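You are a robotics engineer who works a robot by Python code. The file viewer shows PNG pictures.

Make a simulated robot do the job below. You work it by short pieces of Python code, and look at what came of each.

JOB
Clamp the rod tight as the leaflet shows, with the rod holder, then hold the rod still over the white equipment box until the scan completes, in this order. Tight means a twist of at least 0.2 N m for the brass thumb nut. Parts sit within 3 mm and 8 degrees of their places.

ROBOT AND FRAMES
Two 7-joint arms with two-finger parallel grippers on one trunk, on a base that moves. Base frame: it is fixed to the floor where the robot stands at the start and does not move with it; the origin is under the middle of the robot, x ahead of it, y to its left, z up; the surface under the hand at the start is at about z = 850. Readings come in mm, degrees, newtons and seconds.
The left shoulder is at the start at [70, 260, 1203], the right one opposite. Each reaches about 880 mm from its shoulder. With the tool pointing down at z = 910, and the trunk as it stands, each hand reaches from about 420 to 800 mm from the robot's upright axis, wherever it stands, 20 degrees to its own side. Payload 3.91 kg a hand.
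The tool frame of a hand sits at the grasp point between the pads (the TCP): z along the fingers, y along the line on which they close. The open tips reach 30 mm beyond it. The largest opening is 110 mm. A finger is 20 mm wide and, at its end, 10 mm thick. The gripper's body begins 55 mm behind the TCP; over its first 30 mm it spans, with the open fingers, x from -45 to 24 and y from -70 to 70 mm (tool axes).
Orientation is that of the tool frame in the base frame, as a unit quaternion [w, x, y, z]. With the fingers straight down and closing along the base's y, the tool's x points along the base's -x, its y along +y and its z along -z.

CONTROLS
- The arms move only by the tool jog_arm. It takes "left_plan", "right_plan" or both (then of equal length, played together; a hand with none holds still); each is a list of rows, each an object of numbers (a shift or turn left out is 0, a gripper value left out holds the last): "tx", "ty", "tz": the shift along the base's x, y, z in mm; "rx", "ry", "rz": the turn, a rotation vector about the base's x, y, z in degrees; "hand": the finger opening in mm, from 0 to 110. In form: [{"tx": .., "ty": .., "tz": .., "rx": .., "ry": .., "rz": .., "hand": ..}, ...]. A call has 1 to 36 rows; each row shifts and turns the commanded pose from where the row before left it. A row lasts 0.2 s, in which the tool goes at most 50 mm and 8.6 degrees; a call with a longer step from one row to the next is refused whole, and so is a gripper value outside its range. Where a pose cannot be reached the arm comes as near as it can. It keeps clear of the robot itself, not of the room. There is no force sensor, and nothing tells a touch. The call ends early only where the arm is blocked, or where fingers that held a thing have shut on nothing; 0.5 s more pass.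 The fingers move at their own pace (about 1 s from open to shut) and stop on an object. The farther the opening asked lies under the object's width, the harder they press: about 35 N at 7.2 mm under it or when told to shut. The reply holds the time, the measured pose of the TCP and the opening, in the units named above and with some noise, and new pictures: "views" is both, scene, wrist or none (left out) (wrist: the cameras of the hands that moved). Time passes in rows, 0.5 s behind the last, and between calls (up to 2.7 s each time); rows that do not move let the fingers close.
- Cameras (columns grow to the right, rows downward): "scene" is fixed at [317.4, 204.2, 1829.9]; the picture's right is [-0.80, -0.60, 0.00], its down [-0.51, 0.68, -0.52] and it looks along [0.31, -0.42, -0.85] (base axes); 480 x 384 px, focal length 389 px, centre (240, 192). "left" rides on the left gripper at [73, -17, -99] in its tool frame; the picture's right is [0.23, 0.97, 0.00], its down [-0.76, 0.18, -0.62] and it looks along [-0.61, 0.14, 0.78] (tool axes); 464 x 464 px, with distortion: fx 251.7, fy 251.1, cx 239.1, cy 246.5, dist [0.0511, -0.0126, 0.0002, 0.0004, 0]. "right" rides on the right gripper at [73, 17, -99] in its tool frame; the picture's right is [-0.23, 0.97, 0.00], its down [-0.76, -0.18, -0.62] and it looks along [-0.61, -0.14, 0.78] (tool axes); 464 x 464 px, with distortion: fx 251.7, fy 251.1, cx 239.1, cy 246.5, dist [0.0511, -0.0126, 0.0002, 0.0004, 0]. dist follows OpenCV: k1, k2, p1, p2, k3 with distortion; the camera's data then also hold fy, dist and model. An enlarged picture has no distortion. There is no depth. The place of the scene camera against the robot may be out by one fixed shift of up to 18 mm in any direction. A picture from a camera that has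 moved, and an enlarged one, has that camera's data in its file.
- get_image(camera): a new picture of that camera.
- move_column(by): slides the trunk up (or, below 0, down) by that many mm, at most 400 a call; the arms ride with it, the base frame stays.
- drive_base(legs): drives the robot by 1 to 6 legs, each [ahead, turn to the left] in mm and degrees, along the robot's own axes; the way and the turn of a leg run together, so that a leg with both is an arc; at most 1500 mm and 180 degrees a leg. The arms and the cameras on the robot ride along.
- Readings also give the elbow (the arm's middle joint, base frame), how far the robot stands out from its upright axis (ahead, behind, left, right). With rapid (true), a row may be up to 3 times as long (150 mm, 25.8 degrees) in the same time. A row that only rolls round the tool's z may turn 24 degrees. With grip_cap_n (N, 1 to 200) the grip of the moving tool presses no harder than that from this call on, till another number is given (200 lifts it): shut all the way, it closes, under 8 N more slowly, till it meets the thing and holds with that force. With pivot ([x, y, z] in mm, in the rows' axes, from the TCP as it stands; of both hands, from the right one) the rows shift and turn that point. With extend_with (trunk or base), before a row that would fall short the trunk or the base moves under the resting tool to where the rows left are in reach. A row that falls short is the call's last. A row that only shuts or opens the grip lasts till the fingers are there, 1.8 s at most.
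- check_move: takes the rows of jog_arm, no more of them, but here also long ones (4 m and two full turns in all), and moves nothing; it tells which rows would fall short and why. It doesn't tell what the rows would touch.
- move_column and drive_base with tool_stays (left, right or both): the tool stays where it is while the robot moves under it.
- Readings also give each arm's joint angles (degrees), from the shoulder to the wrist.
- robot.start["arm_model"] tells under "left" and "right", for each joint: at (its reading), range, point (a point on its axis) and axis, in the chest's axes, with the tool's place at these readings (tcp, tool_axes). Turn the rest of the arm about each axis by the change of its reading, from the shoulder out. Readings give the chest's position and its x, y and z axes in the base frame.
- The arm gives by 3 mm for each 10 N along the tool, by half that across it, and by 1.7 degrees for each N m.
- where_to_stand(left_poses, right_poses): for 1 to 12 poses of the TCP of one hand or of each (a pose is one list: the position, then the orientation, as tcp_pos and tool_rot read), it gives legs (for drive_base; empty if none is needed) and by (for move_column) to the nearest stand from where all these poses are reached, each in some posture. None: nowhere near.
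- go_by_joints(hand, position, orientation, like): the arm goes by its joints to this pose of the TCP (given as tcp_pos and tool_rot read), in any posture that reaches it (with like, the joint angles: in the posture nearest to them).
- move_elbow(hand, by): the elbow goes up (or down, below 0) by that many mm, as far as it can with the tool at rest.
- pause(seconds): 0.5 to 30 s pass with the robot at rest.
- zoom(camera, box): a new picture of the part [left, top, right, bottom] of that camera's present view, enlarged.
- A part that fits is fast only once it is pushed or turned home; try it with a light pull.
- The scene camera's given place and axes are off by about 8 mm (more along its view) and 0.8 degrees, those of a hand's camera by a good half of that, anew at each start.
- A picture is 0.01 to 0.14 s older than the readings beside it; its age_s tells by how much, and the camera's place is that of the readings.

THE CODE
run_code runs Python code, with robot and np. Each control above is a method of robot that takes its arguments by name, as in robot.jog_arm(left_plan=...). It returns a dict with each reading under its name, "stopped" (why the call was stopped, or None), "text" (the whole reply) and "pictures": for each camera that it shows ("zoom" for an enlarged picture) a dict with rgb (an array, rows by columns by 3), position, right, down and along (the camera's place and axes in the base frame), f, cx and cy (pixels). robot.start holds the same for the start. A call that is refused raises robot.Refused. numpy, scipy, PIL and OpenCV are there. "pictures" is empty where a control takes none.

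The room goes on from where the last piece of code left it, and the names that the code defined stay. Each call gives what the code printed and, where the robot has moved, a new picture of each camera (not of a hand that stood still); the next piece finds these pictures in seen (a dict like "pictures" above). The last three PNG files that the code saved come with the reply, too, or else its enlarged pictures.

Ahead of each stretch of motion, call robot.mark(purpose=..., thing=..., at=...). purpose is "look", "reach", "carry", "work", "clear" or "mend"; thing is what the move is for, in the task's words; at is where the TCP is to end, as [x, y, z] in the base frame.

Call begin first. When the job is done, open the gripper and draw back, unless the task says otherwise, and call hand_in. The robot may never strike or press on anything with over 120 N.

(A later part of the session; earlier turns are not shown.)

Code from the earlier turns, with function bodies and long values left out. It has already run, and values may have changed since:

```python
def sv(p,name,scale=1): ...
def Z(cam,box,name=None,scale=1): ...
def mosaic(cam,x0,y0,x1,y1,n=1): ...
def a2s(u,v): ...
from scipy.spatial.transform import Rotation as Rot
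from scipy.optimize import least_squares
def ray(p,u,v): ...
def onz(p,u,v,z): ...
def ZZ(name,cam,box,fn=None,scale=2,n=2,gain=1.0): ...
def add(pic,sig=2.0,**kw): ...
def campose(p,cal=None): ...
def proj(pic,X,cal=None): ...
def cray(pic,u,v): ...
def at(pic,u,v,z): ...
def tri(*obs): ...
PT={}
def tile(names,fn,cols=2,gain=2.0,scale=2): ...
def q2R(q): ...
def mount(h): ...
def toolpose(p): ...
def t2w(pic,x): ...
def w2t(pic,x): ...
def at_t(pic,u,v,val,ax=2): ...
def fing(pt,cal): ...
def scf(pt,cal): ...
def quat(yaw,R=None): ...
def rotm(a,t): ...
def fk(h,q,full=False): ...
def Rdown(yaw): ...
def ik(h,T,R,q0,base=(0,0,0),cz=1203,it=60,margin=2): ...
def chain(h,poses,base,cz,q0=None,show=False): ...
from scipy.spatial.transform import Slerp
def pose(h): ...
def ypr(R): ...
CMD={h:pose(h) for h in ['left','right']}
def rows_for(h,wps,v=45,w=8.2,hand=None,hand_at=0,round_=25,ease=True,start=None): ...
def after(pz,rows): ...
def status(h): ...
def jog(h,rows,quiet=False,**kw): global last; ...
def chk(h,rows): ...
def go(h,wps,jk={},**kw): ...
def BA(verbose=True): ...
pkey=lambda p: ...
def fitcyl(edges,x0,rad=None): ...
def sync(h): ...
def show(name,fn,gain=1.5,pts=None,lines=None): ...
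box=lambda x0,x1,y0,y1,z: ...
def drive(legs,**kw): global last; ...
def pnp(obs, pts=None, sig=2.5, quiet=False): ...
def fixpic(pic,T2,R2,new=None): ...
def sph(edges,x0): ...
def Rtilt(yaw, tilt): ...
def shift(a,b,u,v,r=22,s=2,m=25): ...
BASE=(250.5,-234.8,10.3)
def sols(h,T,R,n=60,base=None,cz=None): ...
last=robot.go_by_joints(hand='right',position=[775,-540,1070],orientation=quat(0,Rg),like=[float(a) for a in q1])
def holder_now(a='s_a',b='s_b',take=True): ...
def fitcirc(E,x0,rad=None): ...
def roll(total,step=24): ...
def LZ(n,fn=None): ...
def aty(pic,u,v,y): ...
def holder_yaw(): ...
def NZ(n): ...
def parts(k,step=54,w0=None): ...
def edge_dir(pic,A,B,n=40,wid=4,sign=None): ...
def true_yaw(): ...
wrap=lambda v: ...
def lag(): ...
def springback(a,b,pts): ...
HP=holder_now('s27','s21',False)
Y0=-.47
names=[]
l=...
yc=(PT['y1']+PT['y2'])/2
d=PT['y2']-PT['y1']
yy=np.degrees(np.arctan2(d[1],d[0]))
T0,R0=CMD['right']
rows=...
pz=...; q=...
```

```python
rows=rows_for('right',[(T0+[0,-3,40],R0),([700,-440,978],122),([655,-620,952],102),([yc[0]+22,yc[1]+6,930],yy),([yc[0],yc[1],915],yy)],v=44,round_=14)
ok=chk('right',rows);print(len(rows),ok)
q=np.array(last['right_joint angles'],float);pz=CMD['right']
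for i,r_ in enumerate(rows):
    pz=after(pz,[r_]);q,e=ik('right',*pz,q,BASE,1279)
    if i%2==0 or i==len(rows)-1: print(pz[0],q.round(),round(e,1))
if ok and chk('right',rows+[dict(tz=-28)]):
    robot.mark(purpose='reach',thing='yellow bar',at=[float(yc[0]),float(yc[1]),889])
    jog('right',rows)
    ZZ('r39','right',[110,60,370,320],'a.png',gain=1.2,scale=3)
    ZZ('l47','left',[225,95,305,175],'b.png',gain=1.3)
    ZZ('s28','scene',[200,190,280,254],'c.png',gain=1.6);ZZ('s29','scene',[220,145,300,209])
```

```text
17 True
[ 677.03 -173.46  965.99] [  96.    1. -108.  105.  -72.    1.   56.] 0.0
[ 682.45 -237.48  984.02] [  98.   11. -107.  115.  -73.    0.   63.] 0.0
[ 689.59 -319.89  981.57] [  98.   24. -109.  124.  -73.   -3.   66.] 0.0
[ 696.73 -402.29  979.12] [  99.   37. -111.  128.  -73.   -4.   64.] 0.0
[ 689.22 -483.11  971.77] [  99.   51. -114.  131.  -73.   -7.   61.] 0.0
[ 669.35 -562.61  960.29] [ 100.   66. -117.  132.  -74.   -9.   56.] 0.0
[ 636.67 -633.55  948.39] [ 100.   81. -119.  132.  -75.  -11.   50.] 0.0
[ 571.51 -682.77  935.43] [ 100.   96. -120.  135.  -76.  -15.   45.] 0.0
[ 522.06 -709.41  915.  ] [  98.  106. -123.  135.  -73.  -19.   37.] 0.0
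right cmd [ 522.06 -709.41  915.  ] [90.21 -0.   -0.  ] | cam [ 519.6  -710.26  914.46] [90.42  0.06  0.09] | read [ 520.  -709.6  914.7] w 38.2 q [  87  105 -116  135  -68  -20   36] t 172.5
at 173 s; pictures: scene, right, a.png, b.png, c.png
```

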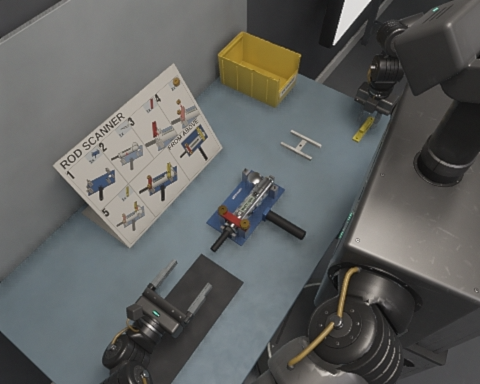

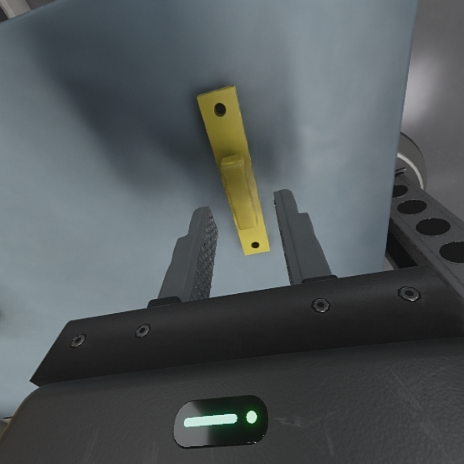

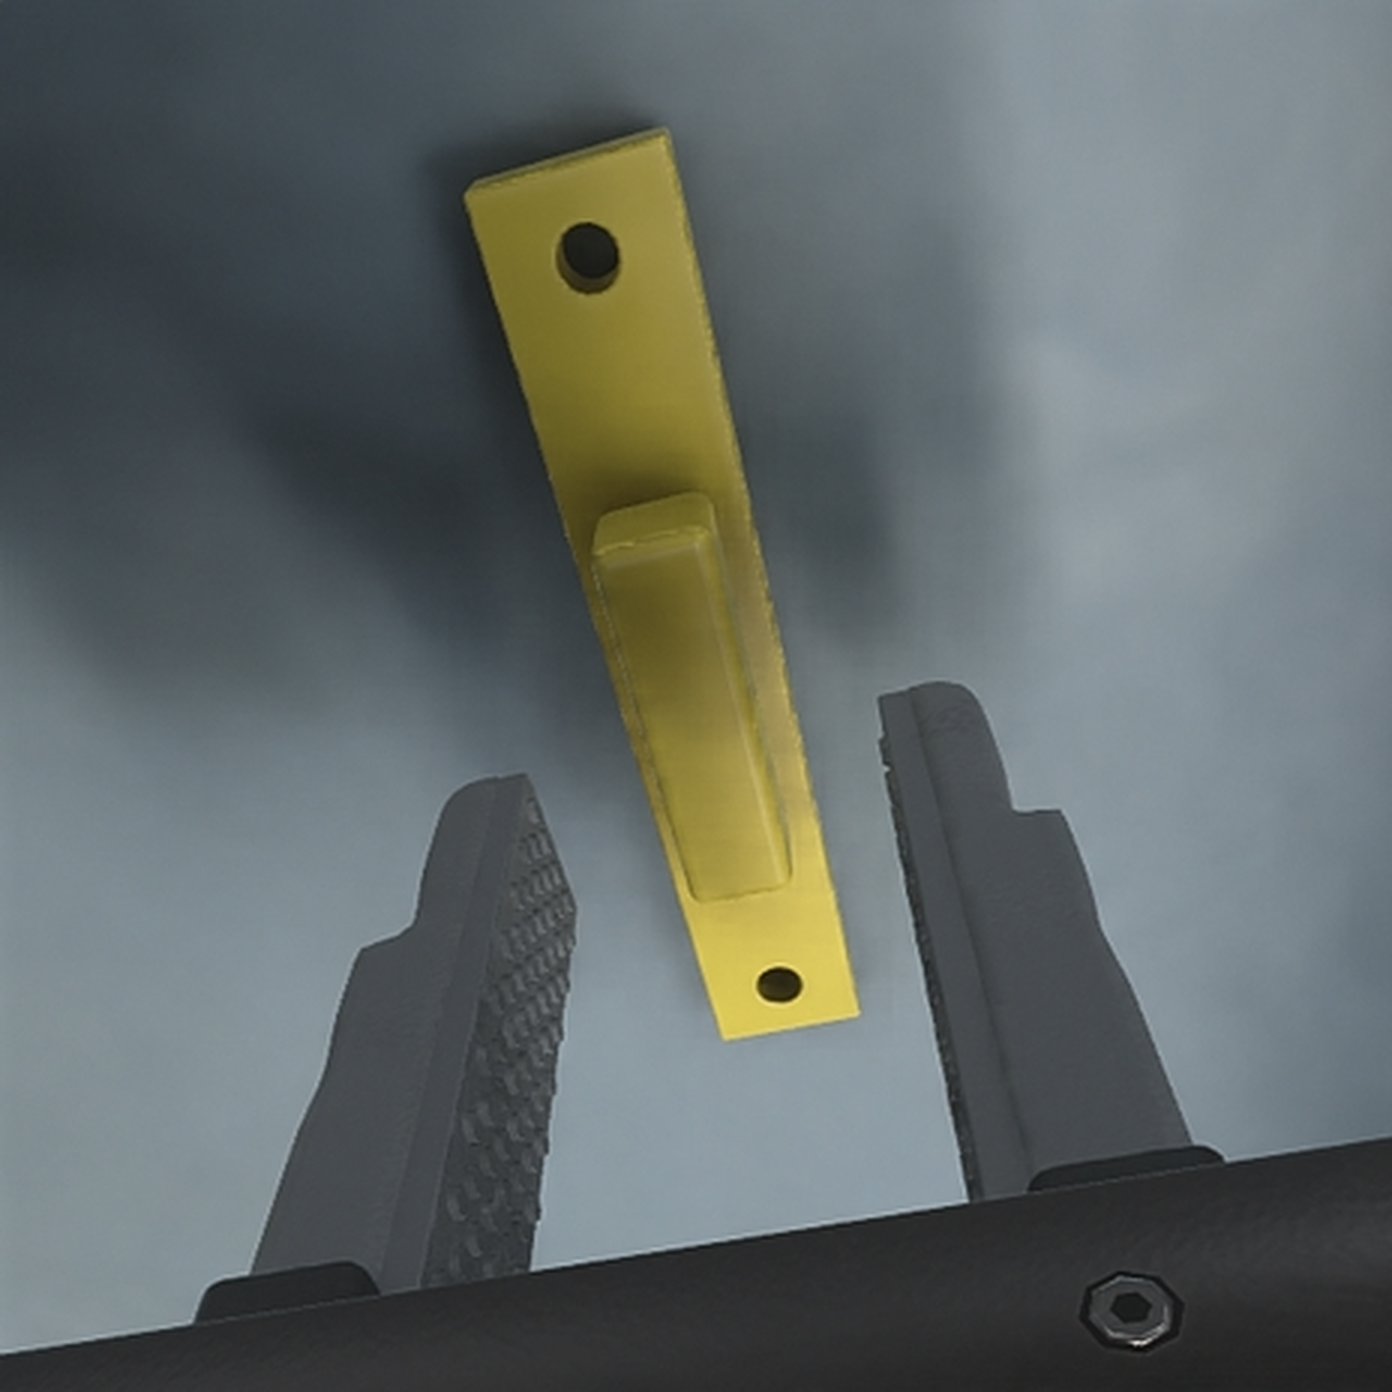

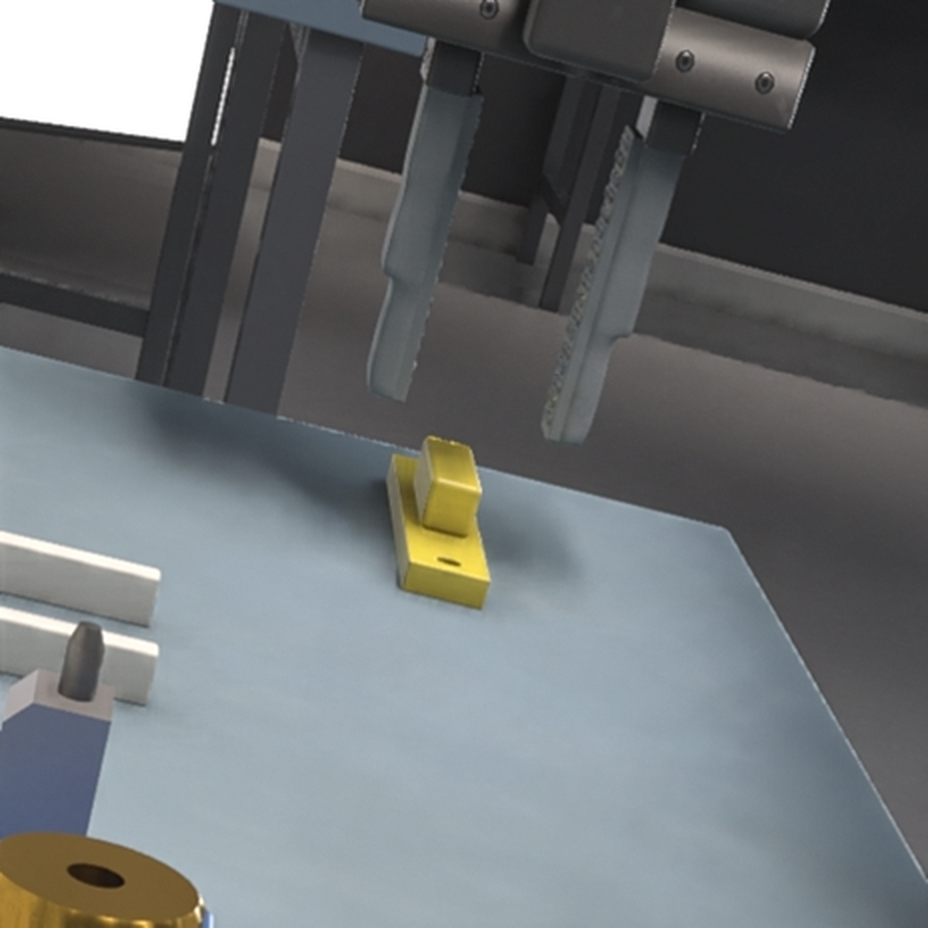

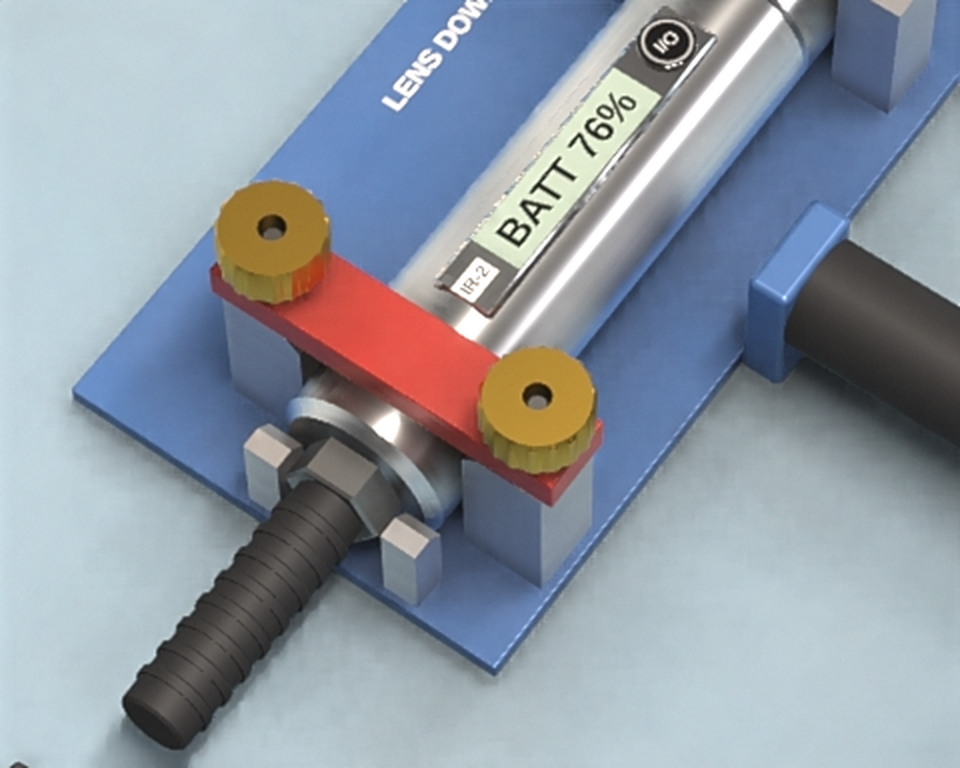

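```python
HP=holder_now('s28','s29',False)
L=np.linalg.norm(HP['qF']-HP['qN'])
zt=least_squares(lambda z:np.linalg.norm(at('r39',589,258,z[0])-at('r39',779,985,z[0]))-L,[857.]).x[0]
a,b=at('r39',589,258,zt),at('r39',779,985,zt);print(L,zt,a,b,np.degrees(np.arctan2(*(b-a)[1::-1])))
print('hole dia',np.linalg.norm(at('r39',558,263,zt)-at('r39',620,253,zt)),np.linalg.norm(at('r39',757,988,zt)-at('r39',802,982,zt)))
print('block ends',at('r39',652,545,zt+14),at('r39',742,893,zt+14))
c=(a+b)/2;yy=np.degrees(np.arctan2(*(b-a)[1::-1]))
sync('right')
go('right',[([c[0],c[1],(zt+856.8)/2+32.5],yy)],v=10)
ZZ('l48','left',[225,95,305,175],'b.png',gain=1.3)
ZZ('r40','right',[110,60,370,320],'a.png',gain=1.2,scale=3)
```

```text
holder n 6 turn -0.52 sN [ 0.62  0.18 -0.  ] sF [ 0.63 -0.47 -0.  ]
101.66238831689047 856.0148704159103 [ 521.54 -762.92  856.01] [ 521.07 -661.26  856.01] 90.26163730085423
hole dia 6.728079352131468 6.880422677695307
block ends [ 521.09 -736.28  870.01] [ 521.24 -688.54  870.01]
right cmd [ 521.3  -712.09  888.91] [90.26 -0.    0.  ] | cam [ 523.13 -710.86  889.69] [90.   -0.44 -0.14] | read [ 523.6 -710.1  889. ] w 38.2 q [  85  102 -122  131  -60  -23   34] t 173.8
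at 174 s; pictures: scene, right, b.png, a.png
```

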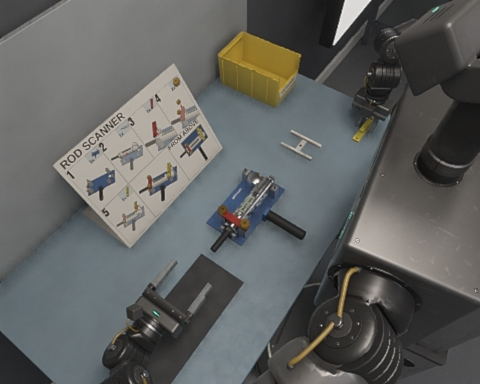

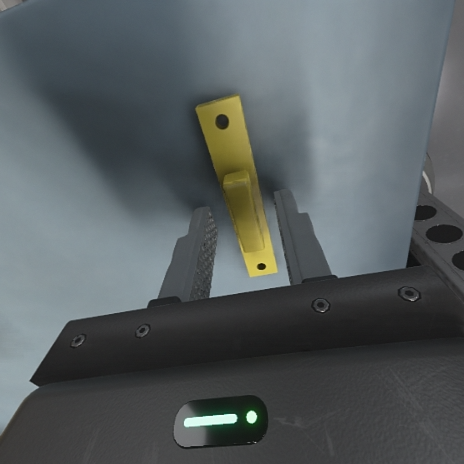

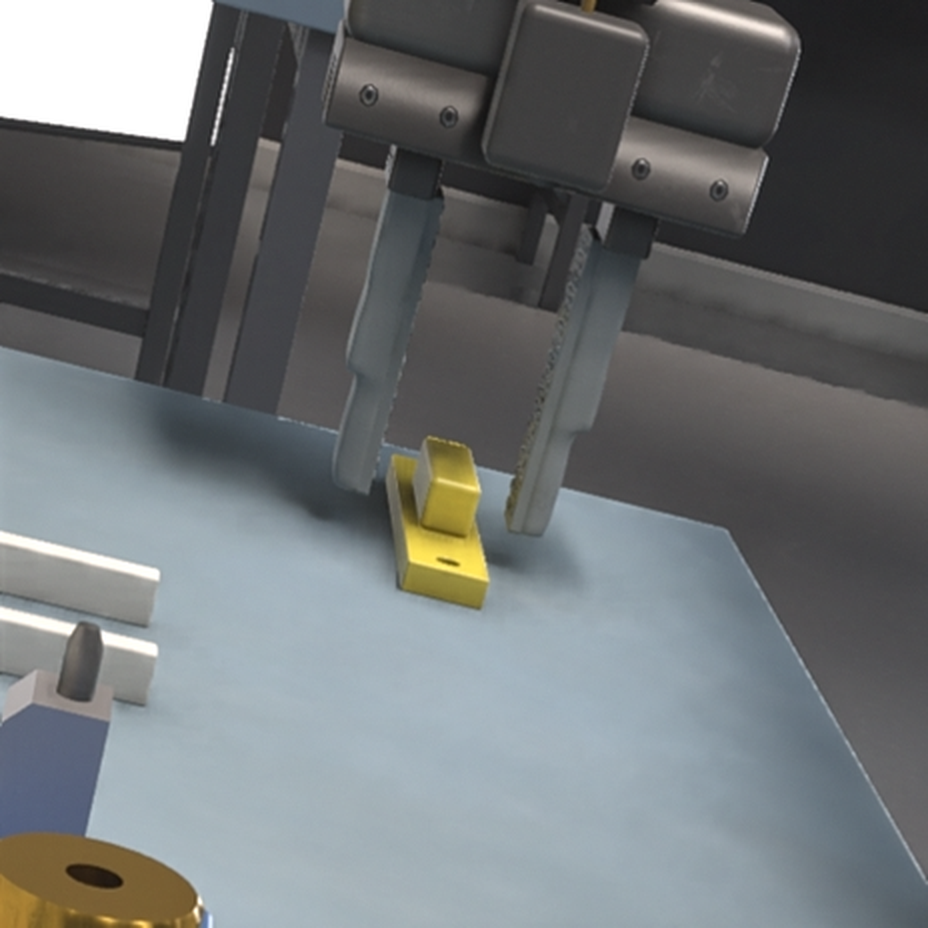

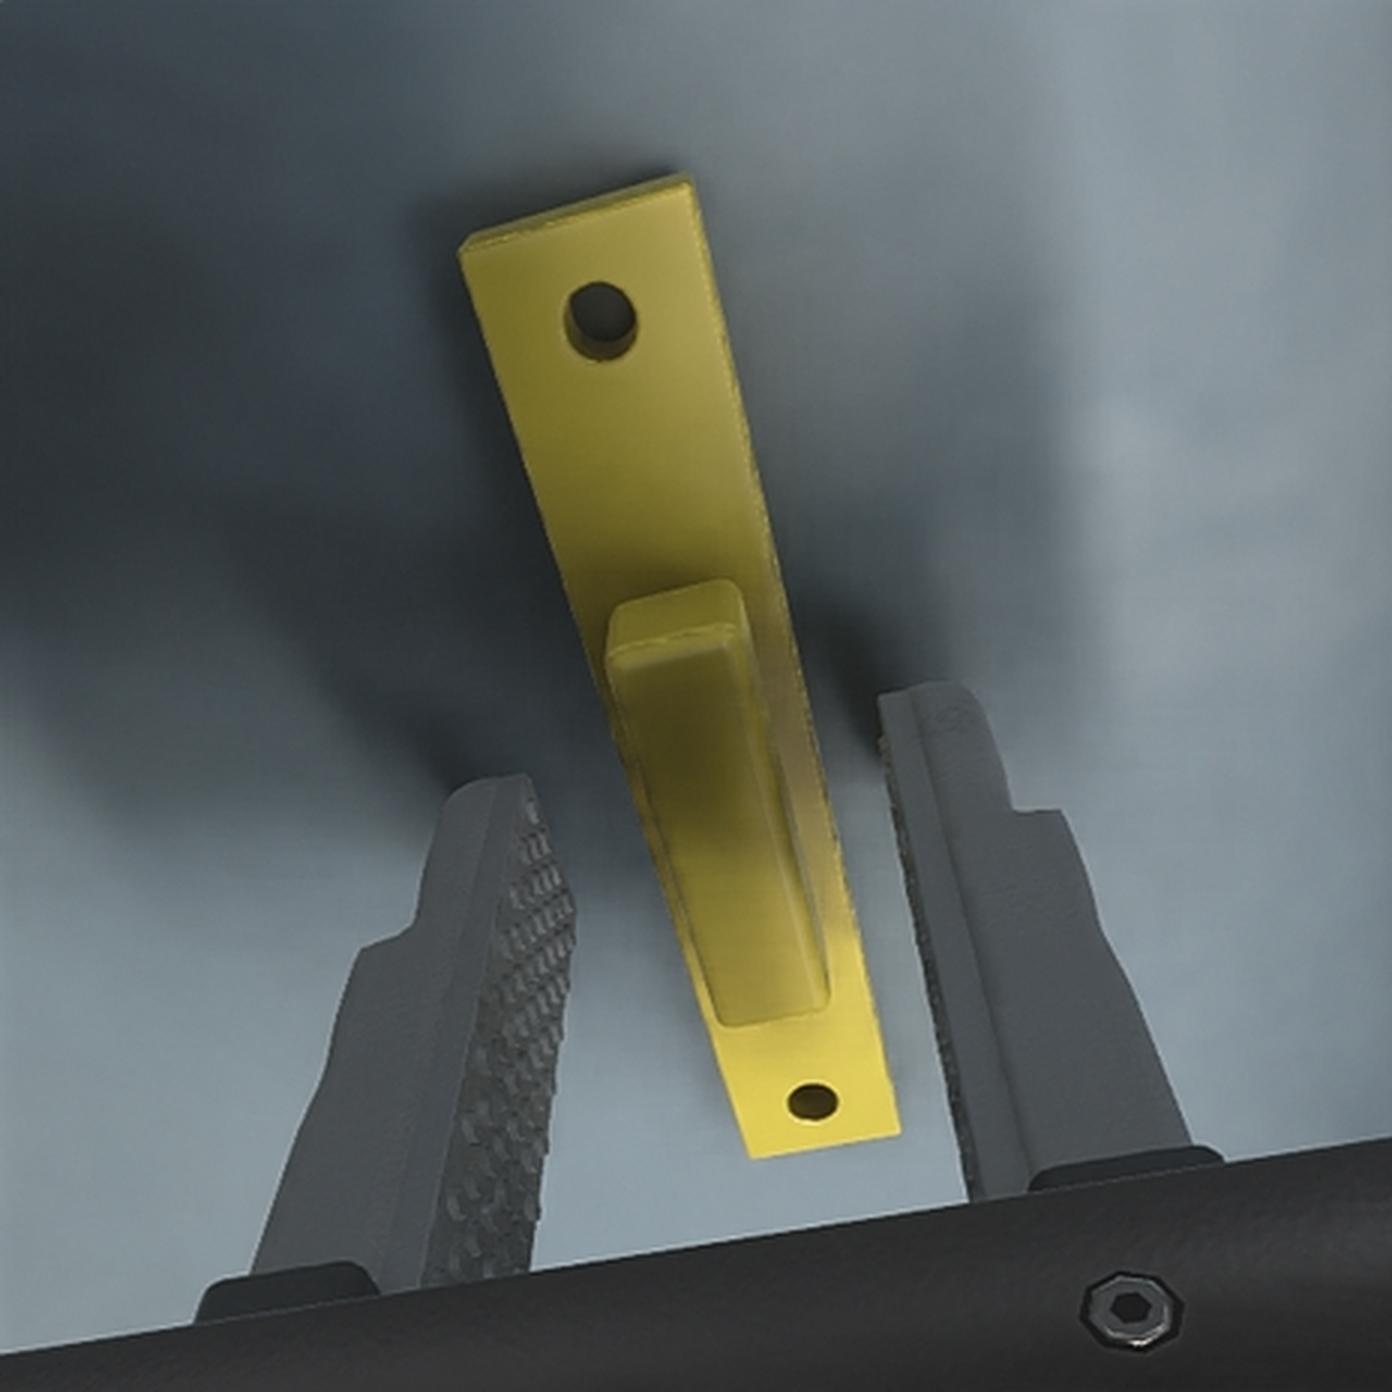

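```python
zt=least_squares(lambda z:np.linalg.norm(at('r40',601,322,z[0])-at('r40',813,1102,z[0]))-L,[857.]).x[0]
a,b=w2t('r40',at('r40',601,322,zt)),w2t('r40',at('r40',813,1102,zt));m=(a+b)/2;print(zt,a,b,m)
d=toolpose('r40')[1]@[m[0]*.6,m[1]*.6,max(0,m[2]-32.5)*.6]
jog('right',[dict(tx=float(d[0]),ty=float(d[1]),tz=float(d[2])),dict(hand=0)],grip_cap_n=200)
ZZ('r41','right',[110,60,370,320],'a.png',gain=1.2,scale=3)
ZZ('l49','left',[225,95,305,175],'b.png',gain=1.3)
```

```text
855.9194692503438 [51.21  0.76 34.16] [-50.44   1.46  33.38] [ 0.39  1.11 33.77]
right cmd [ 520.64 -712.32  888.14] [90.26 -0.    0.  ] | cam [ 523.46 -710.86  889.28] [90.01 -0.44 -0.1 ] | read [ 523.9 -710.2  888.6] w 12.4 q [  85  102 -122  131  -60  -23   34] t 174.7
at 175 s; pictures: scene, right, a.png, b.png
```

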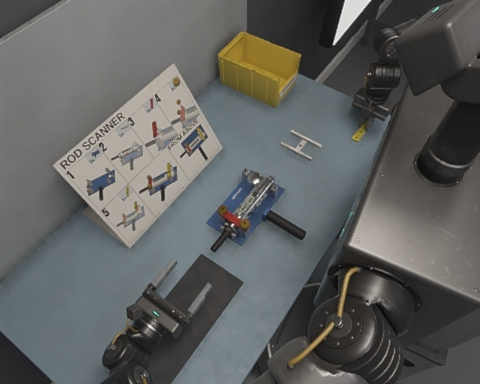

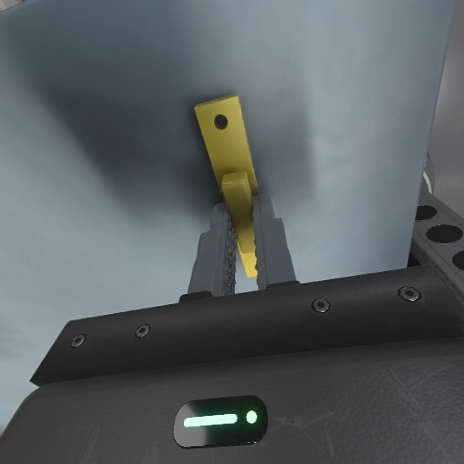

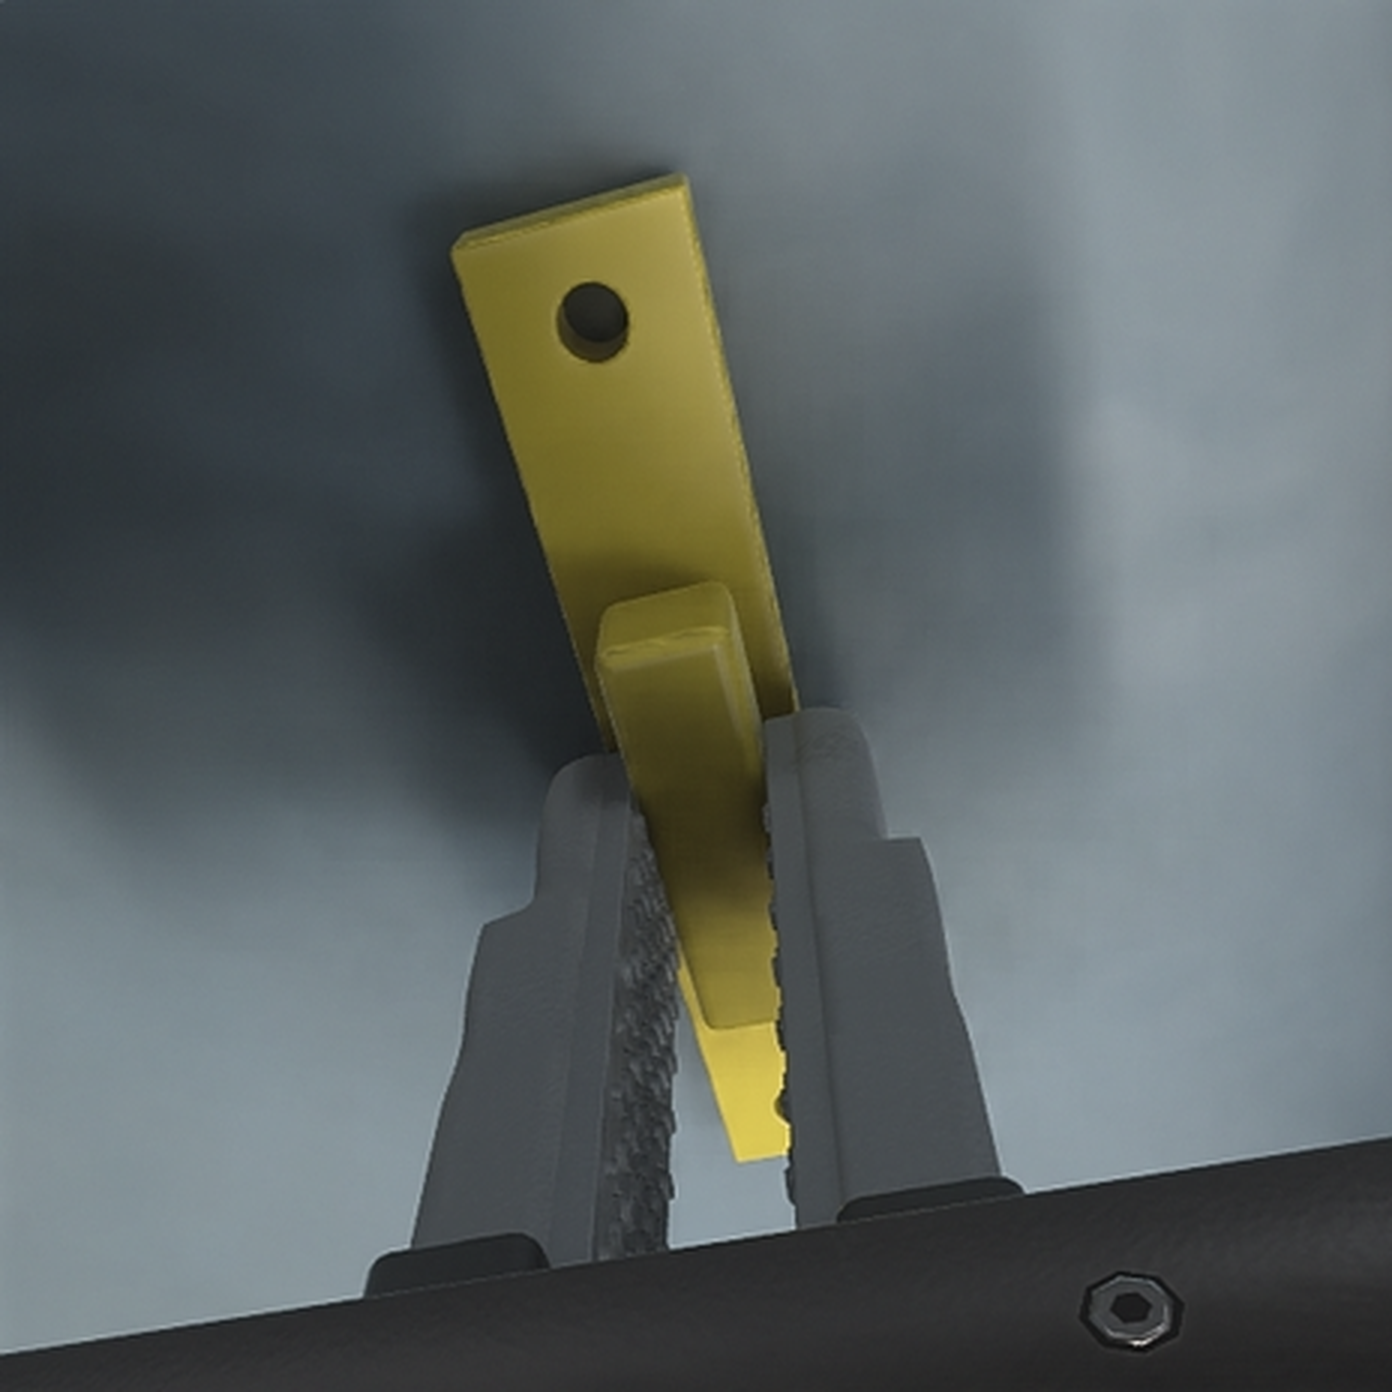

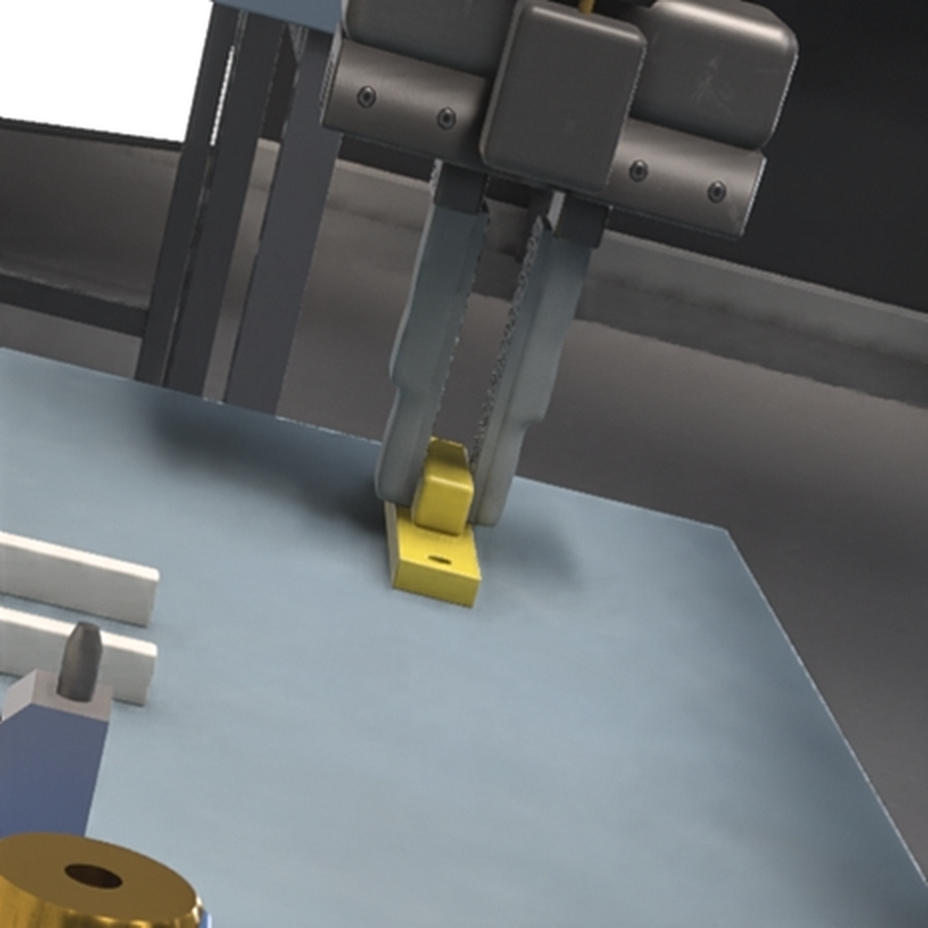

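```python
h1=at_t('r41',593,322,33.7);h2=at_t('r41',799,1105,32.9);print(h1,h2)
Tp,Rp_=toolpose('r41')
qN,qF=HP['qN'],HP['qF']
dy=wrap(np.degrees(np.arctan2(*(qF-qN)[1::-1])-np.arctan2(*(Rp_@(h1-h2))[1::-1])))
Rz=lambda a:Rot.from_euler('z',a,degrees=True).as_matrix()
Rpl=Rz(dy)@Rp_
Th=(qN+qF)/2+[0,0,7+6]-Rpl@(h1+h2)/2;print(dy,Th,ypr(Rpl))
robot.mark(purpose='carry',thing='yellow bar',at=[float(Th[0]),float(Th[1]),float(Th[2]-18)])
Tc,Rc=CMD['right'];CMD['right']=((Tc+Tp)/2,Slerp([0,1],Rot.from_matrix([Rc,Rp_]))(.5).as_matrix())
go('right',[(Tp+[6,2,30],Rp_),([655,-620,950],Rz(dy*.3)@Rp_),([695,-450,975],Rz(dy*.7)@Rp_),(Th+[2,-10,16],Rpl),(Th,Rpl)],v=42,round_=13)
ZZ('r42','right',[110,60,370,320],'a.png',gain=1.2,scale=3)
ZZ('l50','left',[160,110,250,200],'b.png',gain=1.3,scale=3)
ZZ('s30','scene',[220,145,300,209],'c.png',gain=1.6)
```

```text
[51.48  0.11 33.7 ] [-50.09  -0.45  32.9 ]
91.2337345020228 [ 662.   -321.11  958.22] [-178.76    0.11   -0.43]
right cmd [ 662.   -321.11  958.22] [-178.76    0.11   -0.43] | cam [ 663.07 -319.93  959.01] [-178.88    0.22   -0.51] | read [ 662.4 -319.5  958.6] w 12.4 q [  96   21 -113  128  -70   -8   23] t 178.0
at 178 s; pictures: scene, right, a.png, b.png, c.png
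```

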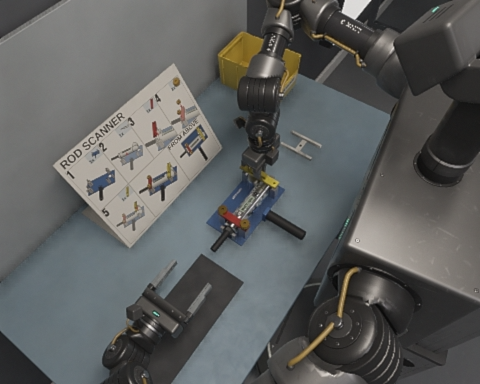

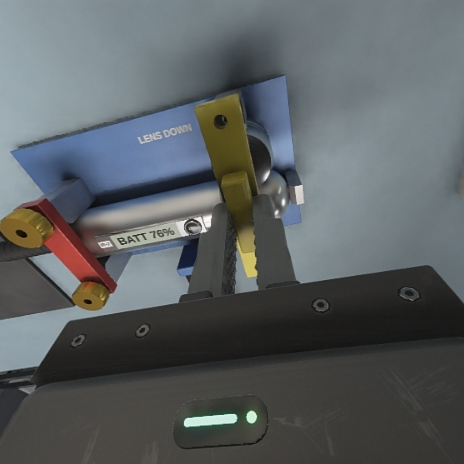

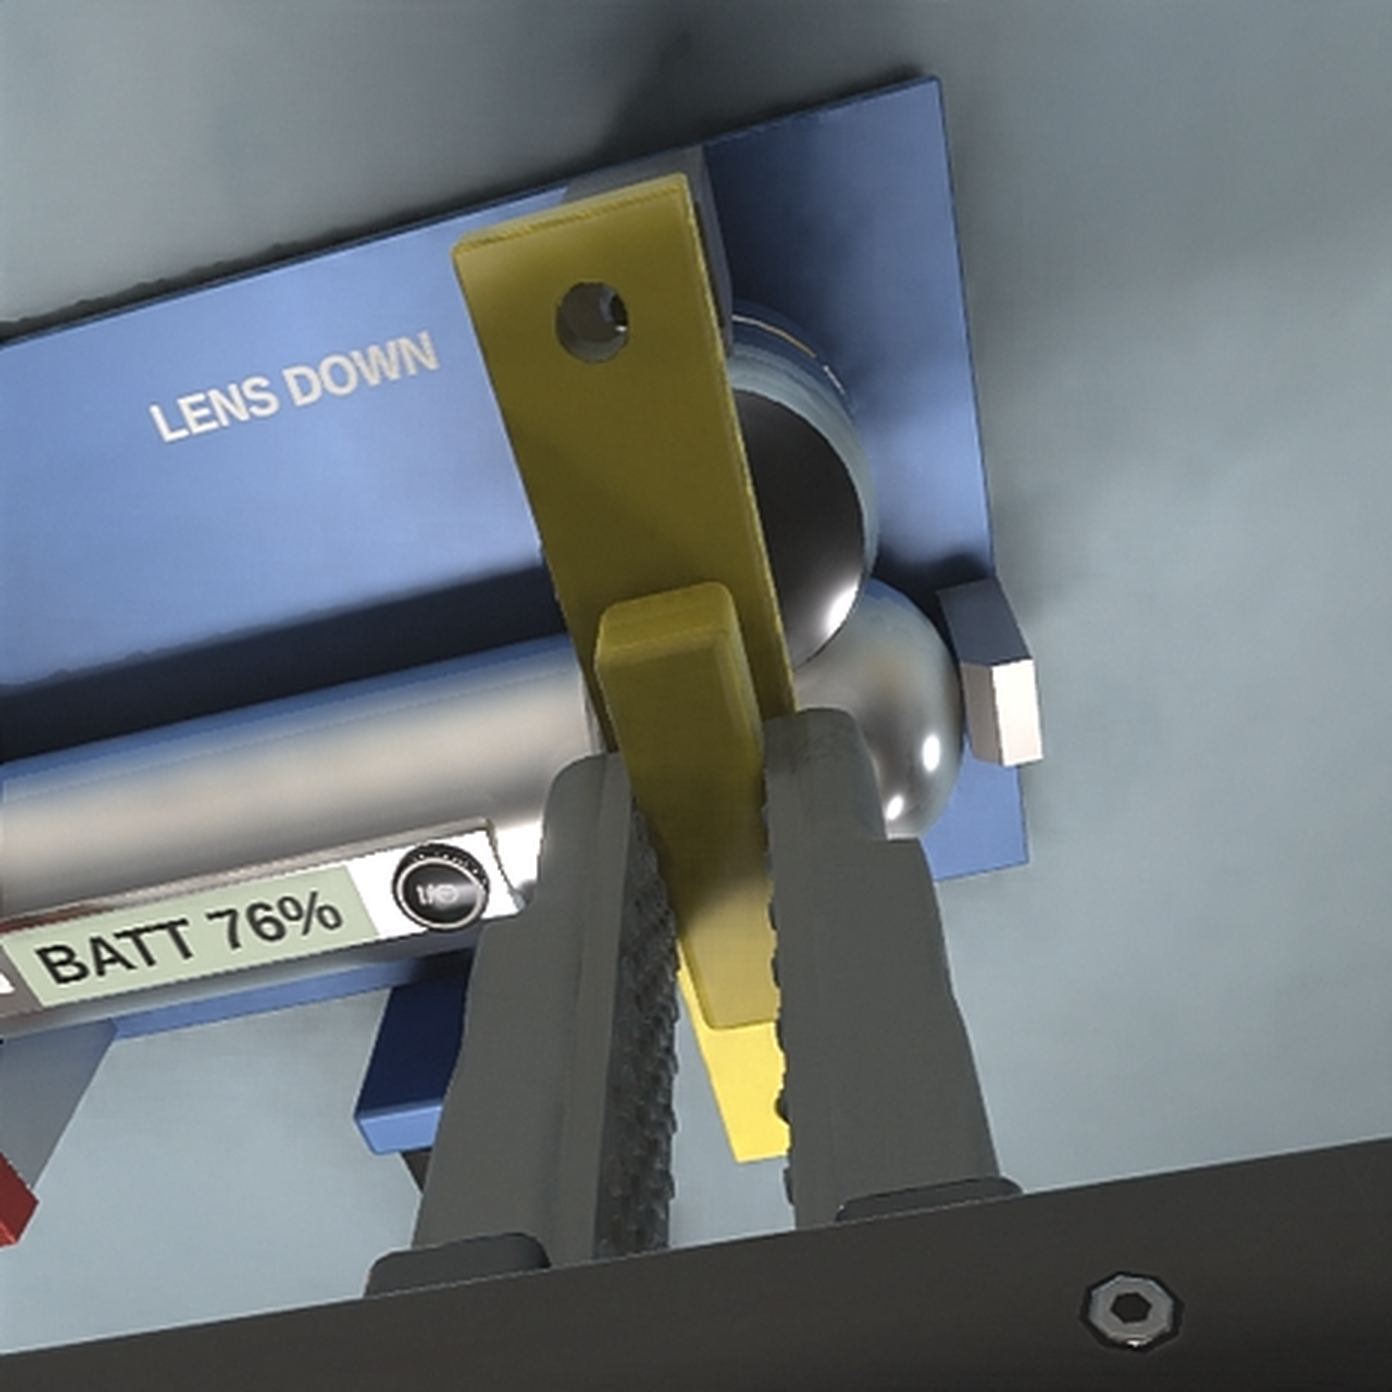

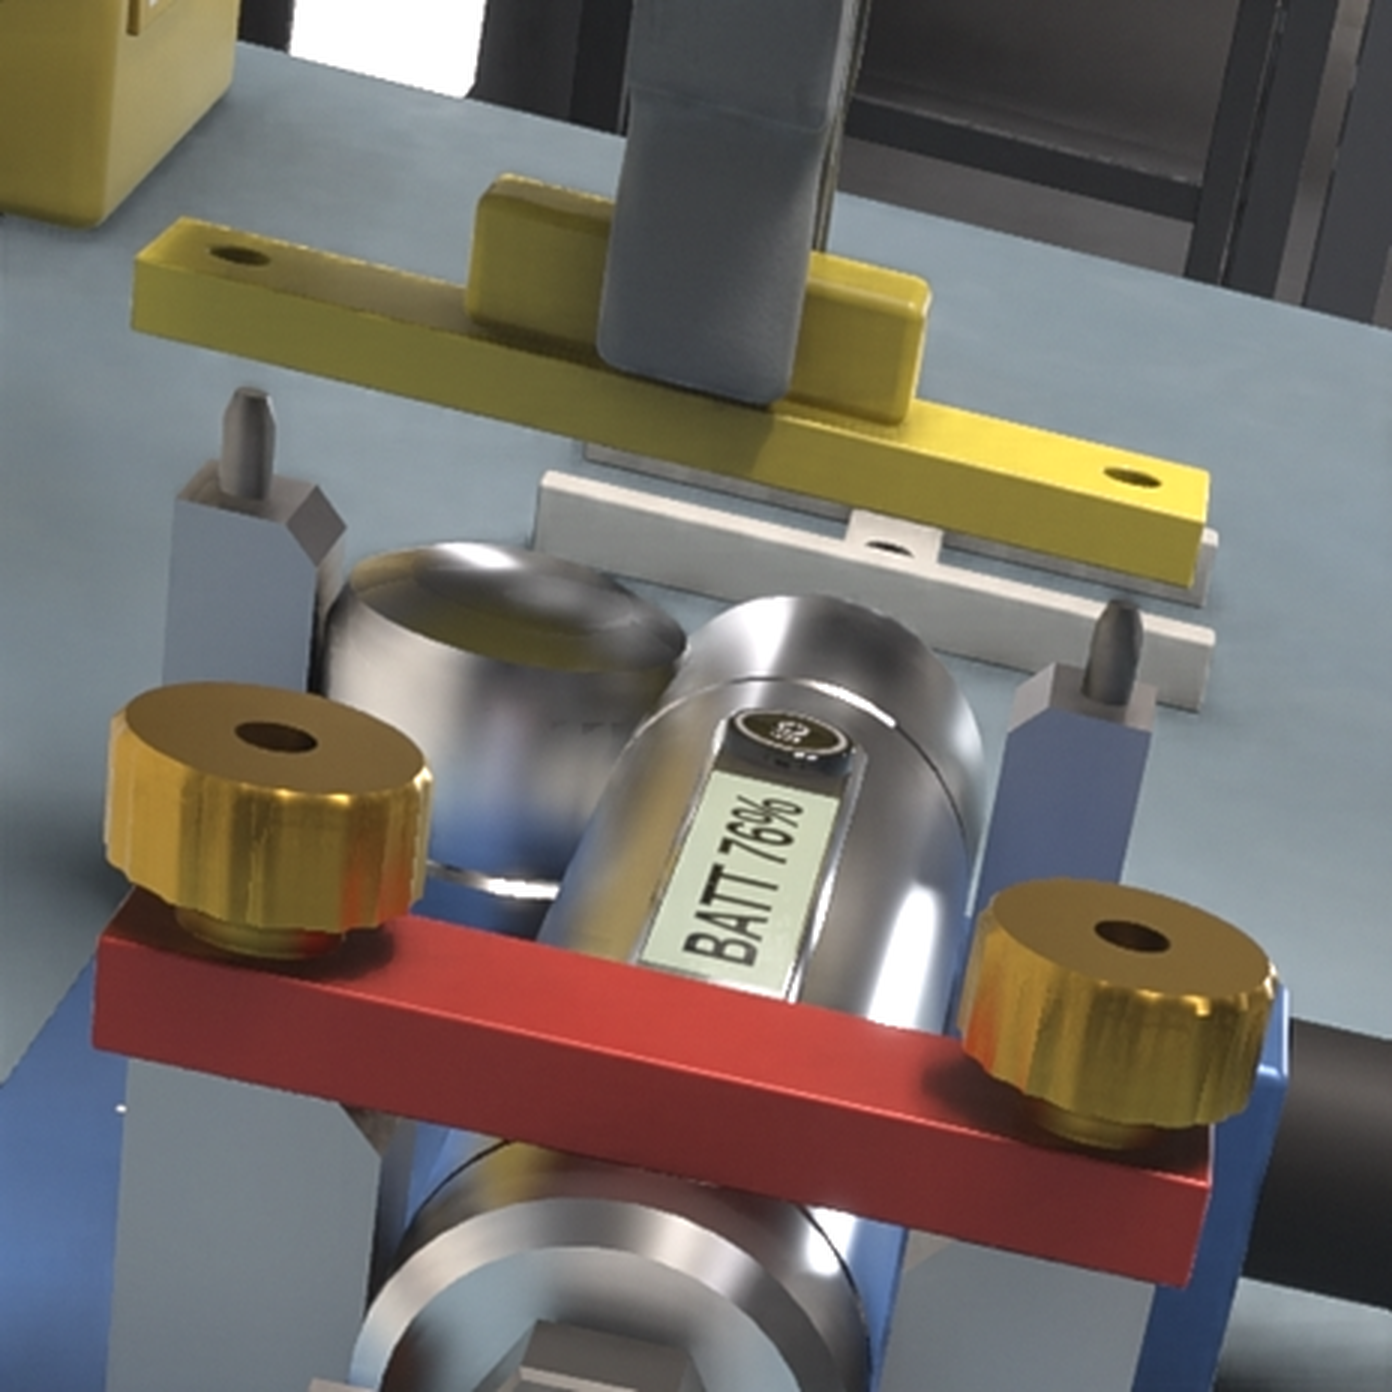

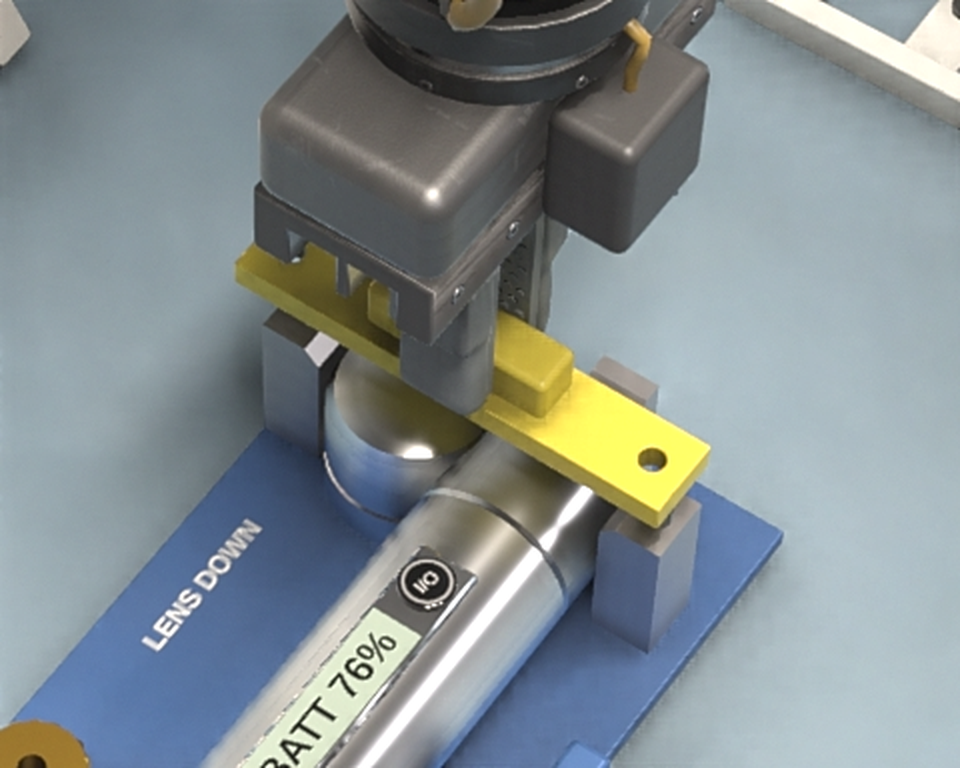

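```python
import inspect
h1=np.array([51.5,0.1,33.7]);h2=np.array([-50.1,-0.45,32.9])
print('holes by tool', t2w('r42',h1), t2w('r42',h2))
print('pins',HP['qF'],HP['qN'])
print('l50 pins', proj('l50',HP['qF']),proj('l50',HP['qN']),' seen (252,392),(1123,605)')
print('l50 holes', proj('l50',t2w('r42',h1)),proj('l50',t2w('r42',h2)),' seen (240,255),(1132,477)')
print('s30 holes', proj('s30',t2w('r42',h1)),proj('s30',t2w('r42',h2)),' seen near (652,459)')
print('s29 pins', proj('s29',HP['qF']),proj('s29',HP['qN']),' seen (303,286),(662,489)')
print('r42', proj('r42',t2w('r42',h1)), proj('r42',HP['qF']), proj('r42',HP['plFH']),proj('r42',HP['plNH']),proj('r42',HP['Lc']))
show('r42','a.png',1.2,pts=[HP['qF'],HP['plFH'],HP['plNH'],HP['Lc'],t2w('r42',h1)])
show('l50','b.png',1.3,pts=[HP['qF'],HP['qN'],t2w('r42',h1),t2w('r42',h2)])
show('s30','c.png',1.3,pts=[HP['qF'],HP['qN'],t2w('r42',h1),t2w('r42',h2)])
```

```text
holes by tool [ 714.87 -318.9   925.78] [ 613.27 -320.33  925.66]
pins [ 713.77 -320.04  911.95] [ 612.12 -321.69  911.91]
l50 pins [264.25 423.81] [1135.56  636.38]  seen (252,392),(1123,605)
l50 holes [262.41 295.96] [1150.65  517.29]  seen (240,255),(1132,477)
s30 holes [294.77 252.92] [654.79 461.79]  seen near (652,459)
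s29 pins [301.42 286.14] [658.45 493.04]  seen (303,286),(662,489)
r42 [592.98 321.84] [616.36 298.91] [931.22  74.51] [1021.9   863.47] [153.33 435.58]
at 178 s; pictures: a.png, b.png, c.png
```

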